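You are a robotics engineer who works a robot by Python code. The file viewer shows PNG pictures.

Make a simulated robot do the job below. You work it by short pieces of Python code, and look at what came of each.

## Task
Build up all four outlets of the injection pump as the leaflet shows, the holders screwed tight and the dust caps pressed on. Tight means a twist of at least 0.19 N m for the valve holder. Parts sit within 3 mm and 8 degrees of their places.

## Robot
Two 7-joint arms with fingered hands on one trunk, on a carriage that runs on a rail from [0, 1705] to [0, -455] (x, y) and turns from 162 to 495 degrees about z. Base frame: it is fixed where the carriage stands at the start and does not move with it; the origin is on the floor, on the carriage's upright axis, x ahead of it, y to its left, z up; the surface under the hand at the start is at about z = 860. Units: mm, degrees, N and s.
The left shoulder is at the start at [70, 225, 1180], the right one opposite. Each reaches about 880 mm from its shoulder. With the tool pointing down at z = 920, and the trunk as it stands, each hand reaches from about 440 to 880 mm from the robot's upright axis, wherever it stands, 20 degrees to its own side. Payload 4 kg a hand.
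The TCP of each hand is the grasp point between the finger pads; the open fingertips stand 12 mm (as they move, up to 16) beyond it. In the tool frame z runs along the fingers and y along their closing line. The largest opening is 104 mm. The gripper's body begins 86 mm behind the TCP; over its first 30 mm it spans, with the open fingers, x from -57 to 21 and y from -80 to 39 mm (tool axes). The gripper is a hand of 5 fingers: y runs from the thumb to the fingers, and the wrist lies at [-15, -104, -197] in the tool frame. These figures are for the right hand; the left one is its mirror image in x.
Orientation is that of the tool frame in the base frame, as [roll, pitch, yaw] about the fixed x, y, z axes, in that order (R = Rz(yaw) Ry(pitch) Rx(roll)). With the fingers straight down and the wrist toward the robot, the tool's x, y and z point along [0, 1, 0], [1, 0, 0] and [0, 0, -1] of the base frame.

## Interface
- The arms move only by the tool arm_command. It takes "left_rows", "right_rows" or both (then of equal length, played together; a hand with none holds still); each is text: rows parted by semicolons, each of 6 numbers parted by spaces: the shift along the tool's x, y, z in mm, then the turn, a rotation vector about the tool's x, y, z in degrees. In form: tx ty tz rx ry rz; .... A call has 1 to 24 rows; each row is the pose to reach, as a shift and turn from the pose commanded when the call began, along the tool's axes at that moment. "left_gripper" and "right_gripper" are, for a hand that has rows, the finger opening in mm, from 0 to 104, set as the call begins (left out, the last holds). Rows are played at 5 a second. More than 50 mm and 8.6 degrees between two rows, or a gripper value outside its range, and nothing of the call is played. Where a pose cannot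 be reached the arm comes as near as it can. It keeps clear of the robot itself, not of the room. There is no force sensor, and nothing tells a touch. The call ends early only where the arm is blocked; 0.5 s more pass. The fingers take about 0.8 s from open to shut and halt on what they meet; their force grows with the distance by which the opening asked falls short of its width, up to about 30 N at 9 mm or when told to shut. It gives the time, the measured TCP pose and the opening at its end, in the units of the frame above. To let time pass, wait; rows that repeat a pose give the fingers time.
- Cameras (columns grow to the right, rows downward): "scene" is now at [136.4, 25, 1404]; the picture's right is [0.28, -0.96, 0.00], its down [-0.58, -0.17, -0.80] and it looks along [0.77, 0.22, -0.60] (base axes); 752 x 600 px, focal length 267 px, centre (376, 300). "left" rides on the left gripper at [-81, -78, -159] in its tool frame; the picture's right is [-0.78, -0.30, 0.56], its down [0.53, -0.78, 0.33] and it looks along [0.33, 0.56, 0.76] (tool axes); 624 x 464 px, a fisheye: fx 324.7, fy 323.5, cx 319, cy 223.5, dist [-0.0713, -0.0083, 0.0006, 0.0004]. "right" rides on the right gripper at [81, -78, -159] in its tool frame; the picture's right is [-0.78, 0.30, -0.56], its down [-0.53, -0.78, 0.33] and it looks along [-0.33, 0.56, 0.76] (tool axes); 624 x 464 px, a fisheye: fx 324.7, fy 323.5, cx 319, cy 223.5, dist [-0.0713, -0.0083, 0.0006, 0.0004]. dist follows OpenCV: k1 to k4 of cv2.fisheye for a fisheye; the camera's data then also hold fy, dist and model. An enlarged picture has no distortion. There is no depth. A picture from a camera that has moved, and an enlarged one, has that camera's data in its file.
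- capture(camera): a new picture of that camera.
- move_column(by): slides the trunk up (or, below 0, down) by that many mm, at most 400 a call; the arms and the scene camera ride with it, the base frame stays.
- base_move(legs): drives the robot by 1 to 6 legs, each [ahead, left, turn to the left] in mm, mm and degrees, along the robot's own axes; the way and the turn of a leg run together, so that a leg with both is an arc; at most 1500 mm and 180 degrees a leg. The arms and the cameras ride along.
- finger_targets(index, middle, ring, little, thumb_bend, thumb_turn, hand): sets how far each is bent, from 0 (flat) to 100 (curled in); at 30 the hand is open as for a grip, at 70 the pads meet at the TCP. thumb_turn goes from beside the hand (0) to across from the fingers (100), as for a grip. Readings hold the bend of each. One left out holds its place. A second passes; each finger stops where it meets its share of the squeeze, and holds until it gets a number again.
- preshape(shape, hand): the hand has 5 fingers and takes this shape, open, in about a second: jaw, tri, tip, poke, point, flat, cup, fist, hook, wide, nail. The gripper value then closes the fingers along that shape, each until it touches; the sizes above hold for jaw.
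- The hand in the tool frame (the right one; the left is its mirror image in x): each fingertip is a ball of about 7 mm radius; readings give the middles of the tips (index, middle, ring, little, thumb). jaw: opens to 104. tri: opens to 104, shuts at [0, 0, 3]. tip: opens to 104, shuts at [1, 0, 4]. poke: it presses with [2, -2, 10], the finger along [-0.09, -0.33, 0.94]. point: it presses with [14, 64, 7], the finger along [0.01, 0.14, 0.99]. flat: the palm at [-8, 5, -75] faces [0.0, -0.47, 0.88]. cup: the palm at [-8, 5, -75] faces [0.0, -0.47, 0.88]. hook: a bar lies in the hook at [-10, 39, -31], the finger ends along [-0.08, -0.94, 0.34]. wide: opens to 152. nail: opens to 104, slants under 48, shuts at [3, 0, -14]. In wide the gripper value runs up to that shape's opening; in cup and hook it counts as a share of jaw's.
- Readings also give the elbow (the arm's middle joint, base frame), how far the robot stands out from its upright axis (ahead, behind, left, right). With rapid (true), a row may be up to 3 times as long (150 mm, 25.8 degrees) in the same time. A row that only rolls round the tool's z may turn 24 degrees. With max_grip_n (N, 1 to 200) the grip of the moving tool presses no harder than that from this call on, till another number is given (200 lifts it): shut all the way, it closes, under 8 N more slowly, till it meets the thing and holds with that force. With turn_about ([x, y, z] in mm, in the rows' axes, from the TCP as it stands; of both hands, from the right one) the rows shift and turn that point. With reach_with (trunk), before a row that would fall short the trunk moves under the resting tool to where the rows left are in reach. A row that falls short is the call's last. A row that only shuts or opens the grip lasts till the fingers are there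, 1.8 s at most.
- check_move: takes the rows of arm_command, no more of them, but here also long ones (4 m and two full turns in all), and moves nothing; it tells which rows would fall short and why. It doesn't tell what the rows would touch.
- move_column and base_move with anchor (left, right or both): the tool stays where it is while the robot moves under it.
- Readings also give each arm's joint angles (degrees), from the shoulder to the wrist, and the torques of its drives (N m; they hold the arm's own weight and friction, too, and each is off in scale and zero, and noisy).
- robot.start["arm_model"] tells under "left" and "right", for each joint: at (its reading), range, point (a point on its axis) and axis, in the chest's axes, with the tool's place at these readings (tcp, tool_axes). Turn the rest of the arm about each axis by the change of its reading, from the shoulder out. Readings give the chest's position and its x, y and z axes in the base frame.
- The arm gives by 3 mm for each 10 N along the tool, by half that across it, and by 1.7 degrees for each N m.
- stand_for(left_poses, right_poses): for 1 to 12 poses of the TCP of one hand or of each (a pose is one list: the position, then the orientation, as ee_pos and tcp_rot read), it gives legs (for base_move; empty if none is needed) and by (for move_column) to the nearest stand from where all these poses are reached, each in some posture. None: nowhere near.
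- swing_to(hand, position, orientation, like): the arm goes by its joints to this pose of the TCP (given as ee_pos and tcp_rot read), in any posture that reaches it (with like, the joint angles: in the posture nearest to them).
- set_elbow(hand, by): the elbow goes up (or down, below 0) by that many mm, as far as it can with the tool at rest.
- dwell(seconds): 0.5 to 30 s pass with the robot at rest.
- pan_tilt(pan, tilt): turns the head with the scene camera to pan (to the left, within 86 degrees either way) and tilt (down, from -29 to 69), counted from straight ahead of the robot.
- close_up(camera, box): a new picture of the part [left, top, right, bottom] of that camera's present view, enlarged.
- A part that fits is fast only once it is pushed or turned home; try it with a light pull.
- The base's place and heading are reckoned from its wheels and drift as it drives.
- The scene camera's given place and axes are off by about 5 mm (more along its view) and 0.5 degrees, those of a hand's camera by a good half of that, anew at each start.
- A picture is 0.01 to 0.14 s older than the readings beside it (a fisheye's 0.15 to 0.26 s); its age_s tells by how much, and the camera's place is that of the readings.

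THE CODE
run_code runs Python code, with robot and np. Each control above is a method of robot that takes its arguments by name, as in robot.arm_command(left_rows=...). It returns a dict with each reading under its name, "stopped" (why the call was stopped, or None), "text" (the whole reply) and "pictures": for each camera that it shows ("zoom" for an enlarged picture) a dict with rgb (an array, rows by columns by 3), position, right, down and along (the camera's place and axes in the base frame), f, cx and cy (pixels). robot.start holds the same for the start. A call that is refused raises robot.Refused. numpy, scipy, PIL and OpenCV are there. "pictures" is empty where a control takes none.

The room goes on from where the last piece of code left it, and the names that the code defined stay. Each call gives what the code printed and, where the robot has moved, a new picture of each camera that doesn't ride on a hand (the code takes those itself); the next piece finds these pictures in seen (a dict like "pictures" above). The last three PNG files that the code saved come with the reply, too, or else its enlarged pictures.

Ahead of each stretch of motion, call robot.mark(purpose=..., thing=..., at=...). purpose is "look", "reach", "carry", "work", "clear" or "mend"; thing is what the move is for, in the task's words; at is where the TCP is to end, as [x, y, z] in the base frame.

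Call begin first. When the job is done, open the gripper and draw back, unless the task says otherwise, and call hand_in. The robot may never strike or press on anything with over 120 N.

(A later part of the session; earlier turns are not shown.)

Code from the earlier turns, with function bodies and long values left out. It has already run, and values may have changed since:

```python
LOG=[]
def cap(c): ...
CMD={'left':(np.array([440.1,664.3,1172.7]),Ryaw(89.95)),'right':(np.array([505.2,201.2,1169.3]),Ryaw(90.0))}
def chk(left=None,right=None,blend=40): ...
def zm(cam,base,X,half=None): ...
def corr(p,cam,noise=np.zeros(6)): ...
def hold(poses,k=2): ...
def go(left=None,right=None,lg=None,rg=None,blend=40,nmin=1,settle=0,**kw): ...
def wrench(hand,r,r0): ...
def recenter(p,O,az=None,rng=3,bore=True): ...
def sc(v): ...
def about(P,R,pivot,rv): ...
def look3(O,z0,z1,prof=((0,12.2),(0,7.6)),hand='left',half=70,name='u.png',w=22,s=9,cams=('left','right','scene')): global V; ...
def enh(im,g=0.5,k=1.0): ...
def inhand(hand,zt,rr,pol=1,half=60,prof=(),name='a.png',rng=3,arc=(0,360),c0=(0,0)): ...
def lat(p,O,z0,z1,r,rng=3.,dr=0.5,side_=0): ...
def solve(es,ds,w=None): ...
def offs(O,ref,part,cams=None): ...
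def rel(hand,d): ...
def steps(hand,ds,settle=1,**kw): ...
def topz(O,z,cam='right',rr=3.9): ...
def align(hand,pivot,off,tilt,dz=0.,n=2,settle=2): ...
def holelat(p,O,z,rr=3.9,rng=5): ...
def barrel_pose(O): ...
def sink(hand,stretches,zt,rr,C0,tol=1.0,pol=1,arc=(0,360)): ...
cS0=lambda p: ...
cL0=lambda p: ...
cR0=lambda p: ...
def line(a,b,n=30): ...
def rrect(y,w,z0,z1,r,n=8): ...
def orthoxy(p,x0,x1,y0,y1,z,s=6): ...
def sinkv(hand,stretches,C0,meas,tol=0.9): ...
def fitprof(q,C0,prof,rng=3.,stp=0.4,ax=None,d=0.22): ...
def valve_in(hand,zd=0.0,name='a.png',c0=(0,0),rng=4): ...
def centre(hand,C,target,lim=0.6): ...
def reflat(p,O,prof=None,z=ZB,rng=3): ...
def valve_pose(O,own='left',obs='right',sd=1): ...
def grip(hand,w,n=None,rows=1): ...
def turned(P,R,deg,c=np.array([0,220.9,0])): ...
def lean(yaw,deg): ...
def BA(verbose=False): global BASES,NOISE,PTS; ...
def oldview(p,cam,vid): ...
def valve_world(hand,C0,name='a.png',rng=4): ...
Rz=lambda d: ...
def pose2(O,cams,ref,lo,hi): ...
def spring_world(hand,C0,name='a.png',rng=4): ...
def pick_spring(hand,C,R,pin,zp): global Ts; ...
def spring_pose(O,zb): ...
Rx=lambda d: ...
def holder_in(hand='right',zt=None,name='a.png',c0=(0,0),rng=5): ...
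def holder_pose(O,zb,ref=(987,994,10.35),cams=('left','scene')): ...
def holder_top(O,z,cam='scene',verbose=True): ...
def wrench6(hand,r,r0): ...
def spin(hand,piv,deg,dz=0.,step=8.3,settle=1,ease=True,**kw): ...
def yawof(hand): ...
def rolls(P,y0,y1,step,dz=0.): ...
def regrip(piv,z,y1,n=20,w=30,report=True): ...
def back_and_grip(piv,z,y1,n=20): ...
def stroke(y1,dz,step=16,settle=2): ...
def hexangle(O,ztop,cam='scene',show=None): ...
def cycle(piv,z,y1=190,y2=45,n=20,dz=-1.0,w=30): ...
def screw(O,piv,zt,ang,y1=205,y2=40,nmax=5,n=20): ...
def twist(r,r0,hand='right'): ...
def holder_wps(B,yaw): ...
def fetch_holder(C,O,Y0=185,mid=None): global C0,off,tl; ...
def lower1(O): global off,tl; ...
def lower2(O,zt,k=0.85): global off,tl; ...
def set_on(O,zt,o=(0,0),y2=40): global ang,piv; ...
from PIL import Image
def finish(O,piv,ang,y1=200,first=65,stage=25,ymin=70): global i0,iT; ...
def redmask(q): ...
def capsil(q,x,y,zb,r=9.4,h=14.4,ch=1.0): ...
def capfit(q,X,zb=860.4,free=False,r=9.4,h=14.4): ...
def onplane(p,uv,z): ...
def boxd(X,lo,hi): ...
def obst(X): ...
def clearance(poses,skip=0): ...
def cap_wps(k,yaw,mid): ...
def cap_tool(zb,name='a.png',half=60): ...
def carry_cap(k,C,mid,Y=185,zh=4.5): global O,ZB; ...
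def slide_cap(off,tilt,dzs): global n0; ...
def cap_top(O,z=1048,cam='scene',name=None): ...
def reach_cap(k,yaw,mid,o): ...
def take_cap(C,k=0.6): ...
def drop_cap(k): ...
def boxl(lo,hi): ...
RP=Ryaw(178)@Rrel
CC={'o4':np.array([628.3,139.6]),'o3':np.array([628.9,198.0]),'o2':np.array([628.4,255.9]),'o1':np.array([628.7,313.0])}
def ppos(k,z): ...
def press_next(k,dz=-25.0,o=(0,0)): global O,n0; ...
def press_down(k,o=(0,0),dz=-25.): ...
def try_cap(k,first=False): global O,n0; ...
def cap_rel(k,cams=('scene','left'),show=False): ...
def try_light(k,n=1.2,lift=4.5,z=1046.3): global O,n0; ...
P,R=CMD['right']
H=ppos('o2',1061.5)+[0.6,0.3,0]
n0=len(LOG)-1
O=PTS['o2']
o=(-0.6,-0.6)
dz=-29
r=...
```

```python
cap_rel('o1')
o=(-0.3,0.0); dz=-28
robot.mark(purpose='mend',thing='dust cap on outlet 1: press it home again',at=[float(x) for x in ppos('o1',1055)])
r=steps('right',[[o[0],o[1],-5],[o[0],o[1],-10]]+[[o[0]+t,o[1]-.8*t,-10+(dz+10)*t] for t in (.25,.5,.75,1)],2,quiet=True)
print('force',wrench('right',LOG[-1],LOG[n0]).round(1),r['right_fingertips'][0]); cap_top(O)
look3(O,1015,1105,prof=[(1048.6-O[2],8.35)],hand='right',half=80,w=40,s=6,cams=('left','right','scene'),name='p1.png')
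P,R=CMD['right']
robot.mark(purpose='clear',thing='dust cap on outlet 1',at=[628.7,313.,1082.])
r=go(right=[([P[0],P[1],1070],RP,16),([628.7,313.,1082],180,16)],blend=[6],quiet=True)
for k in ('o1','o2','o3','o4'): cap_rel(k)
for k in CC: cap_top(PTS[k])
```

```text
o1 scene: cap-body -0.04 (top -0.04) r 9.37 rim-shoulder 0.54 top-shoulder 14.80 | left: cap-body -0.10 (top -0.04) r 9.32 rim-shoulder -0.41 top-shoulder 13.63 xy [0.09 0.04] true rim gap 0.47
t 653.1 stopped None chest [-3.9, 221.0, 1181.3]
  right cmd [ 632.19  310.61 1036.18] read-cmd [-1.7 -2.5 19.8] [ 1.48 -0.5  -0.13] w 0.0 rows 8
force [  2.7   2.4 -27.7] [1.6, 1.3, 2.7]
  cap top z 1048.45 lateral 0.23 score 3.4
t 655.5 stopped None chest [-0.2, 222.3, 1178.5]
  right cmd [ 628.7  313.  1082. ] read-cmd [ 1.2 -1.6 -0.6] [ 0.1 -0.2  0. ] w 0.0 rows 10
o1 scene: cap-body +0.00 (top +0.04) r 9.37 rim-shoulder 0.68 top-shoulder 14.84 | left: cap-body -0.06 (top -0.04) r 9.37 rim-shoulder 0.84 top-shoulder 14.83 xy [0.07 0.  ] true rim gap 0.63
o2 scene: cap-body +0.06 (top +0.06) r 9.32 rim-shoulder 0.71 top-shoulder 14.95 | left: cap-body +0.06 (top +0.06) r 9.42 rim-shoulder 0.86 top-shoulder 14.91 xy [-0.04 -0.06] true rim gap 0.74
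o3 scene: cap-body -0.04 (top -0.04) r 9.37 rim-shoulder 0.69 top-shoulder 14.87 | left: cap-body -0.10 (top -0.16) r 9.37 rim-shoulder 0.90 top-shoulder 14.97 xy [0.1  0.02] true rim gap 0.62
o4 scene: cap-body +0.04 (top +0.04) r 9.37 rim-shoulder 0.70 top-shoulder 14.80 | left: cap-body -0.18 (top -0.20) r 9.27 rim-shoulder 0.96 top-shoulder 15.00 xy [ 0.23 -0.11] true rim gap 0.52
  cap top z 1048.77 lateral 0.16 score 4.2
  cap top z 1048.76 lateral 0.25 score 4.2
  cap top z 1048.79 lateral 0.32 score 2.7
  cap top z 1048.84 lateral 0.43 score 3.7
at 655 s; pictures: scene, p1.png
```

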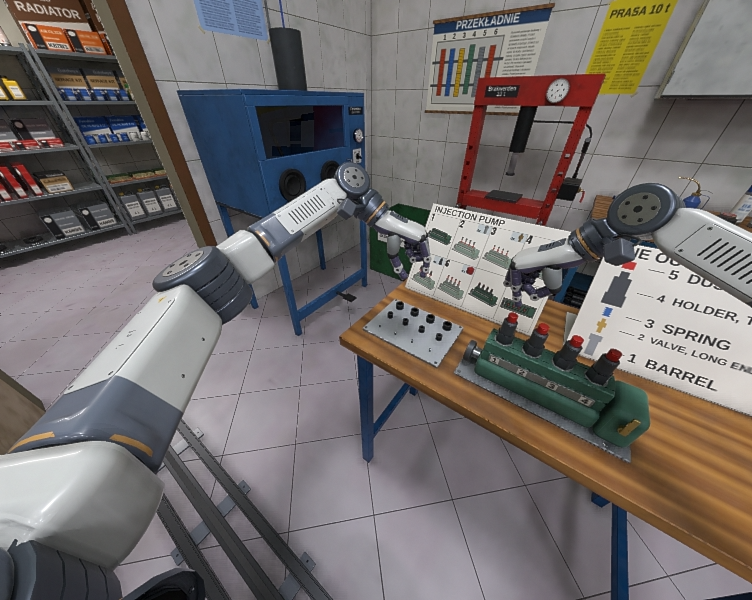

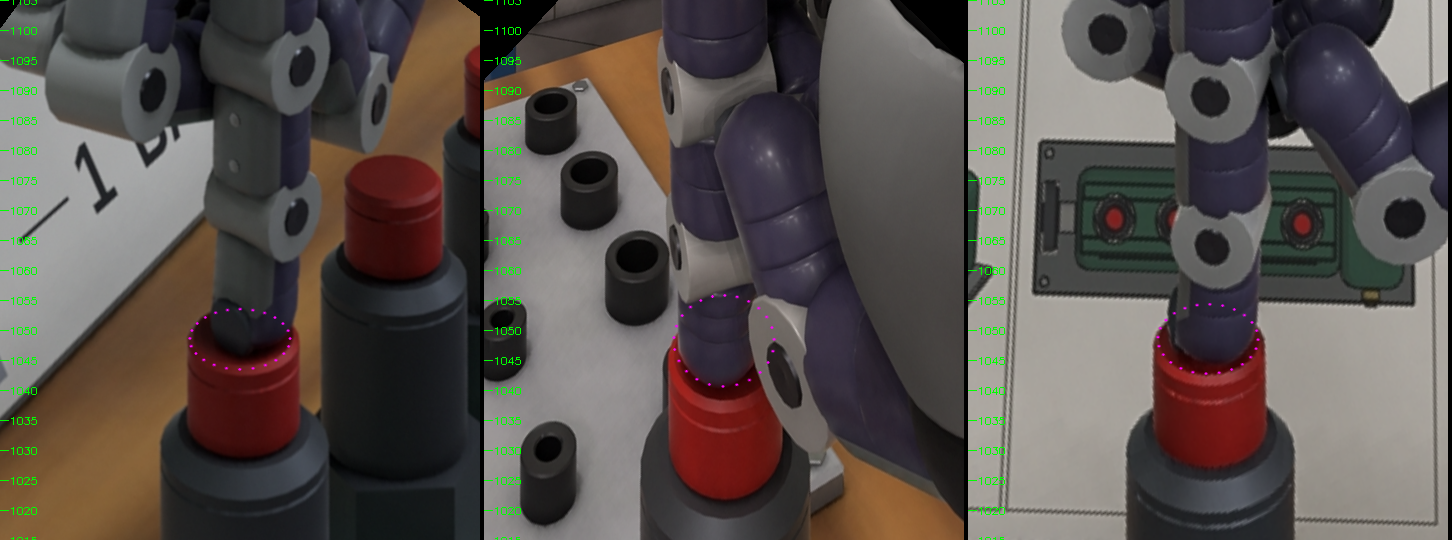

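```python
P,R=CMD['right']; PL,RL=CMD['left']
wr=[([P[0]-10,P[1]-20,1125],178),([520,90,1150],135)]; wl=[(PL+[-45,10,40],RL)]
chk(left=wl,right=wr,blend=30)
robot.mark(purpose='clear',thing='injection pump, built up',at=[520.,90.,1150.])
r=go(left=wl,right=wr,blend=30,lg=70)
r=robot.preshape(shape='jaw',hand='right'); print(r['right_gripper_width'],r['left_gripper_width'])
p=corr(cap('scene'),'scene')
q=zm('scene',p,[630,225,990],60); Image.fromarray(q['rgb']).save('f1.png')
ql=zm('left',corr(cap('left'),'left'),[630,225,1000],80); Image.fromarray(ql['rgb']).save('f2.png')
for k in CC: cap_top(PTS[k]); hexangle(PTS[k],1044.8)
```

```text
rows 9
every row is in reach
left fingertips at the last pose, as now bent (base frame): [[538.0, 516.0, 1141.0], [535.0, 554.0, 1184.0], [549.0, 565.0, 1189.0], [559.0, 574.0, 1194.0], [519.0, 552.0, 1133.0]]
right fingertips at the last pose, as now bent (base frame): [[519.0, 90.0, 1147.0], [524.0, 79.0, 1197.0], [534.0, 66.0, 1205.0], [541.0, 56.0, 1211.0], [514.0, 90.0, 1191.0]]
t 657.7 stopped None chest [0.6, 221.4, 1178.5]
left [528.8, 535.0, 1139.2] [166.5, 6.3, 24.6] w 70.4 q [90.9, 33.8, -67.4, 66.9, 123.5, -82.2, -45.8] elb [200.7, 721.5, 1190.1]
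right [521.7, 88.7, 1150.1] [179.8, -0.1, 135.1] w 0.0 q [110.7, 80.7, -79.1, 121.5, 98.1, -79.3, 19.4] elb [326.0, -253.9, 1205.6]
  left cmd [ 530.  535. 1140.] read-cmd [-1.2  0.  -0.8] [0.13 0.08 0.34] w 70.4 rows 9
  right cmd [ 520.   90. 1150.] read-cmd [ 1.7 -1.3  0.1] [ 0.21 -0.07  0.1 ] w 0.0 rows 9
92.2 70.4
  cap top z 1048.78 lateral 0.29 score 4.0
  hexagon at 38.7 deg (mod 60), score 3.20 [ 1.6 -0.8]
  cap top z 1048.79 lateral 0.36 score 3.9
  hexagon at 21.7 deg (mod 60), score 2.80 [ 1.6 -0.7]
  cap top z 1048.81 lateral 0.47 score 2.7
  hexagon at 33.2 deg (mod 60), score 2.93 [ 1.8 -0.6]
  cap top z 1048.82 lateral 0.47 score 3.5
  hexagon at 14.1 deg (mod 60), score 3.04 [ 1.8 -0.3]
at 659 s; pictures: scene, f1.png, f2.png
```

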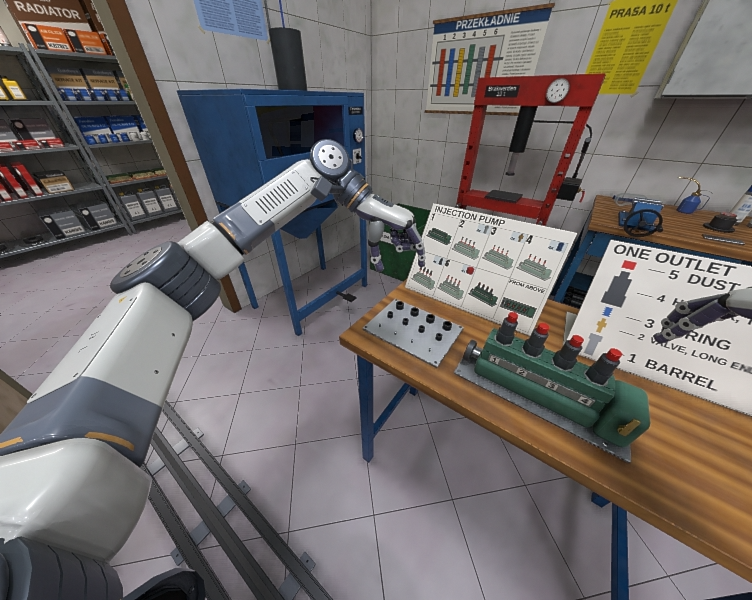

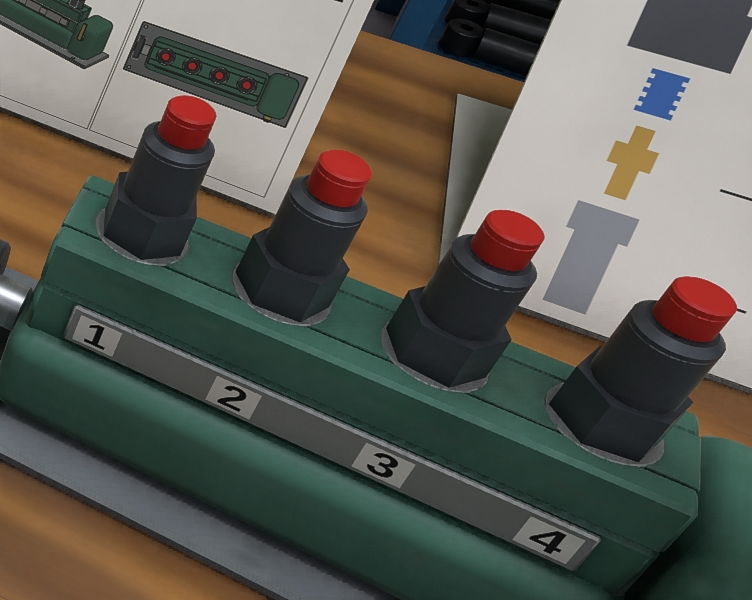

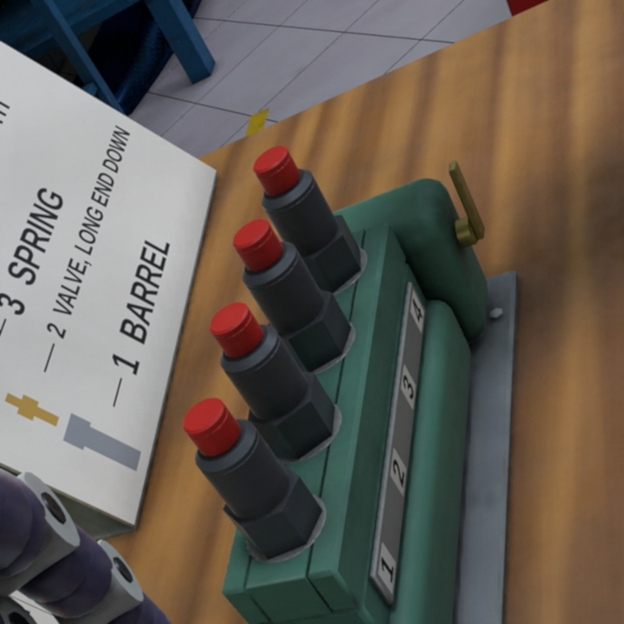

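Request:
hand_in()

```text
Handed in.
```

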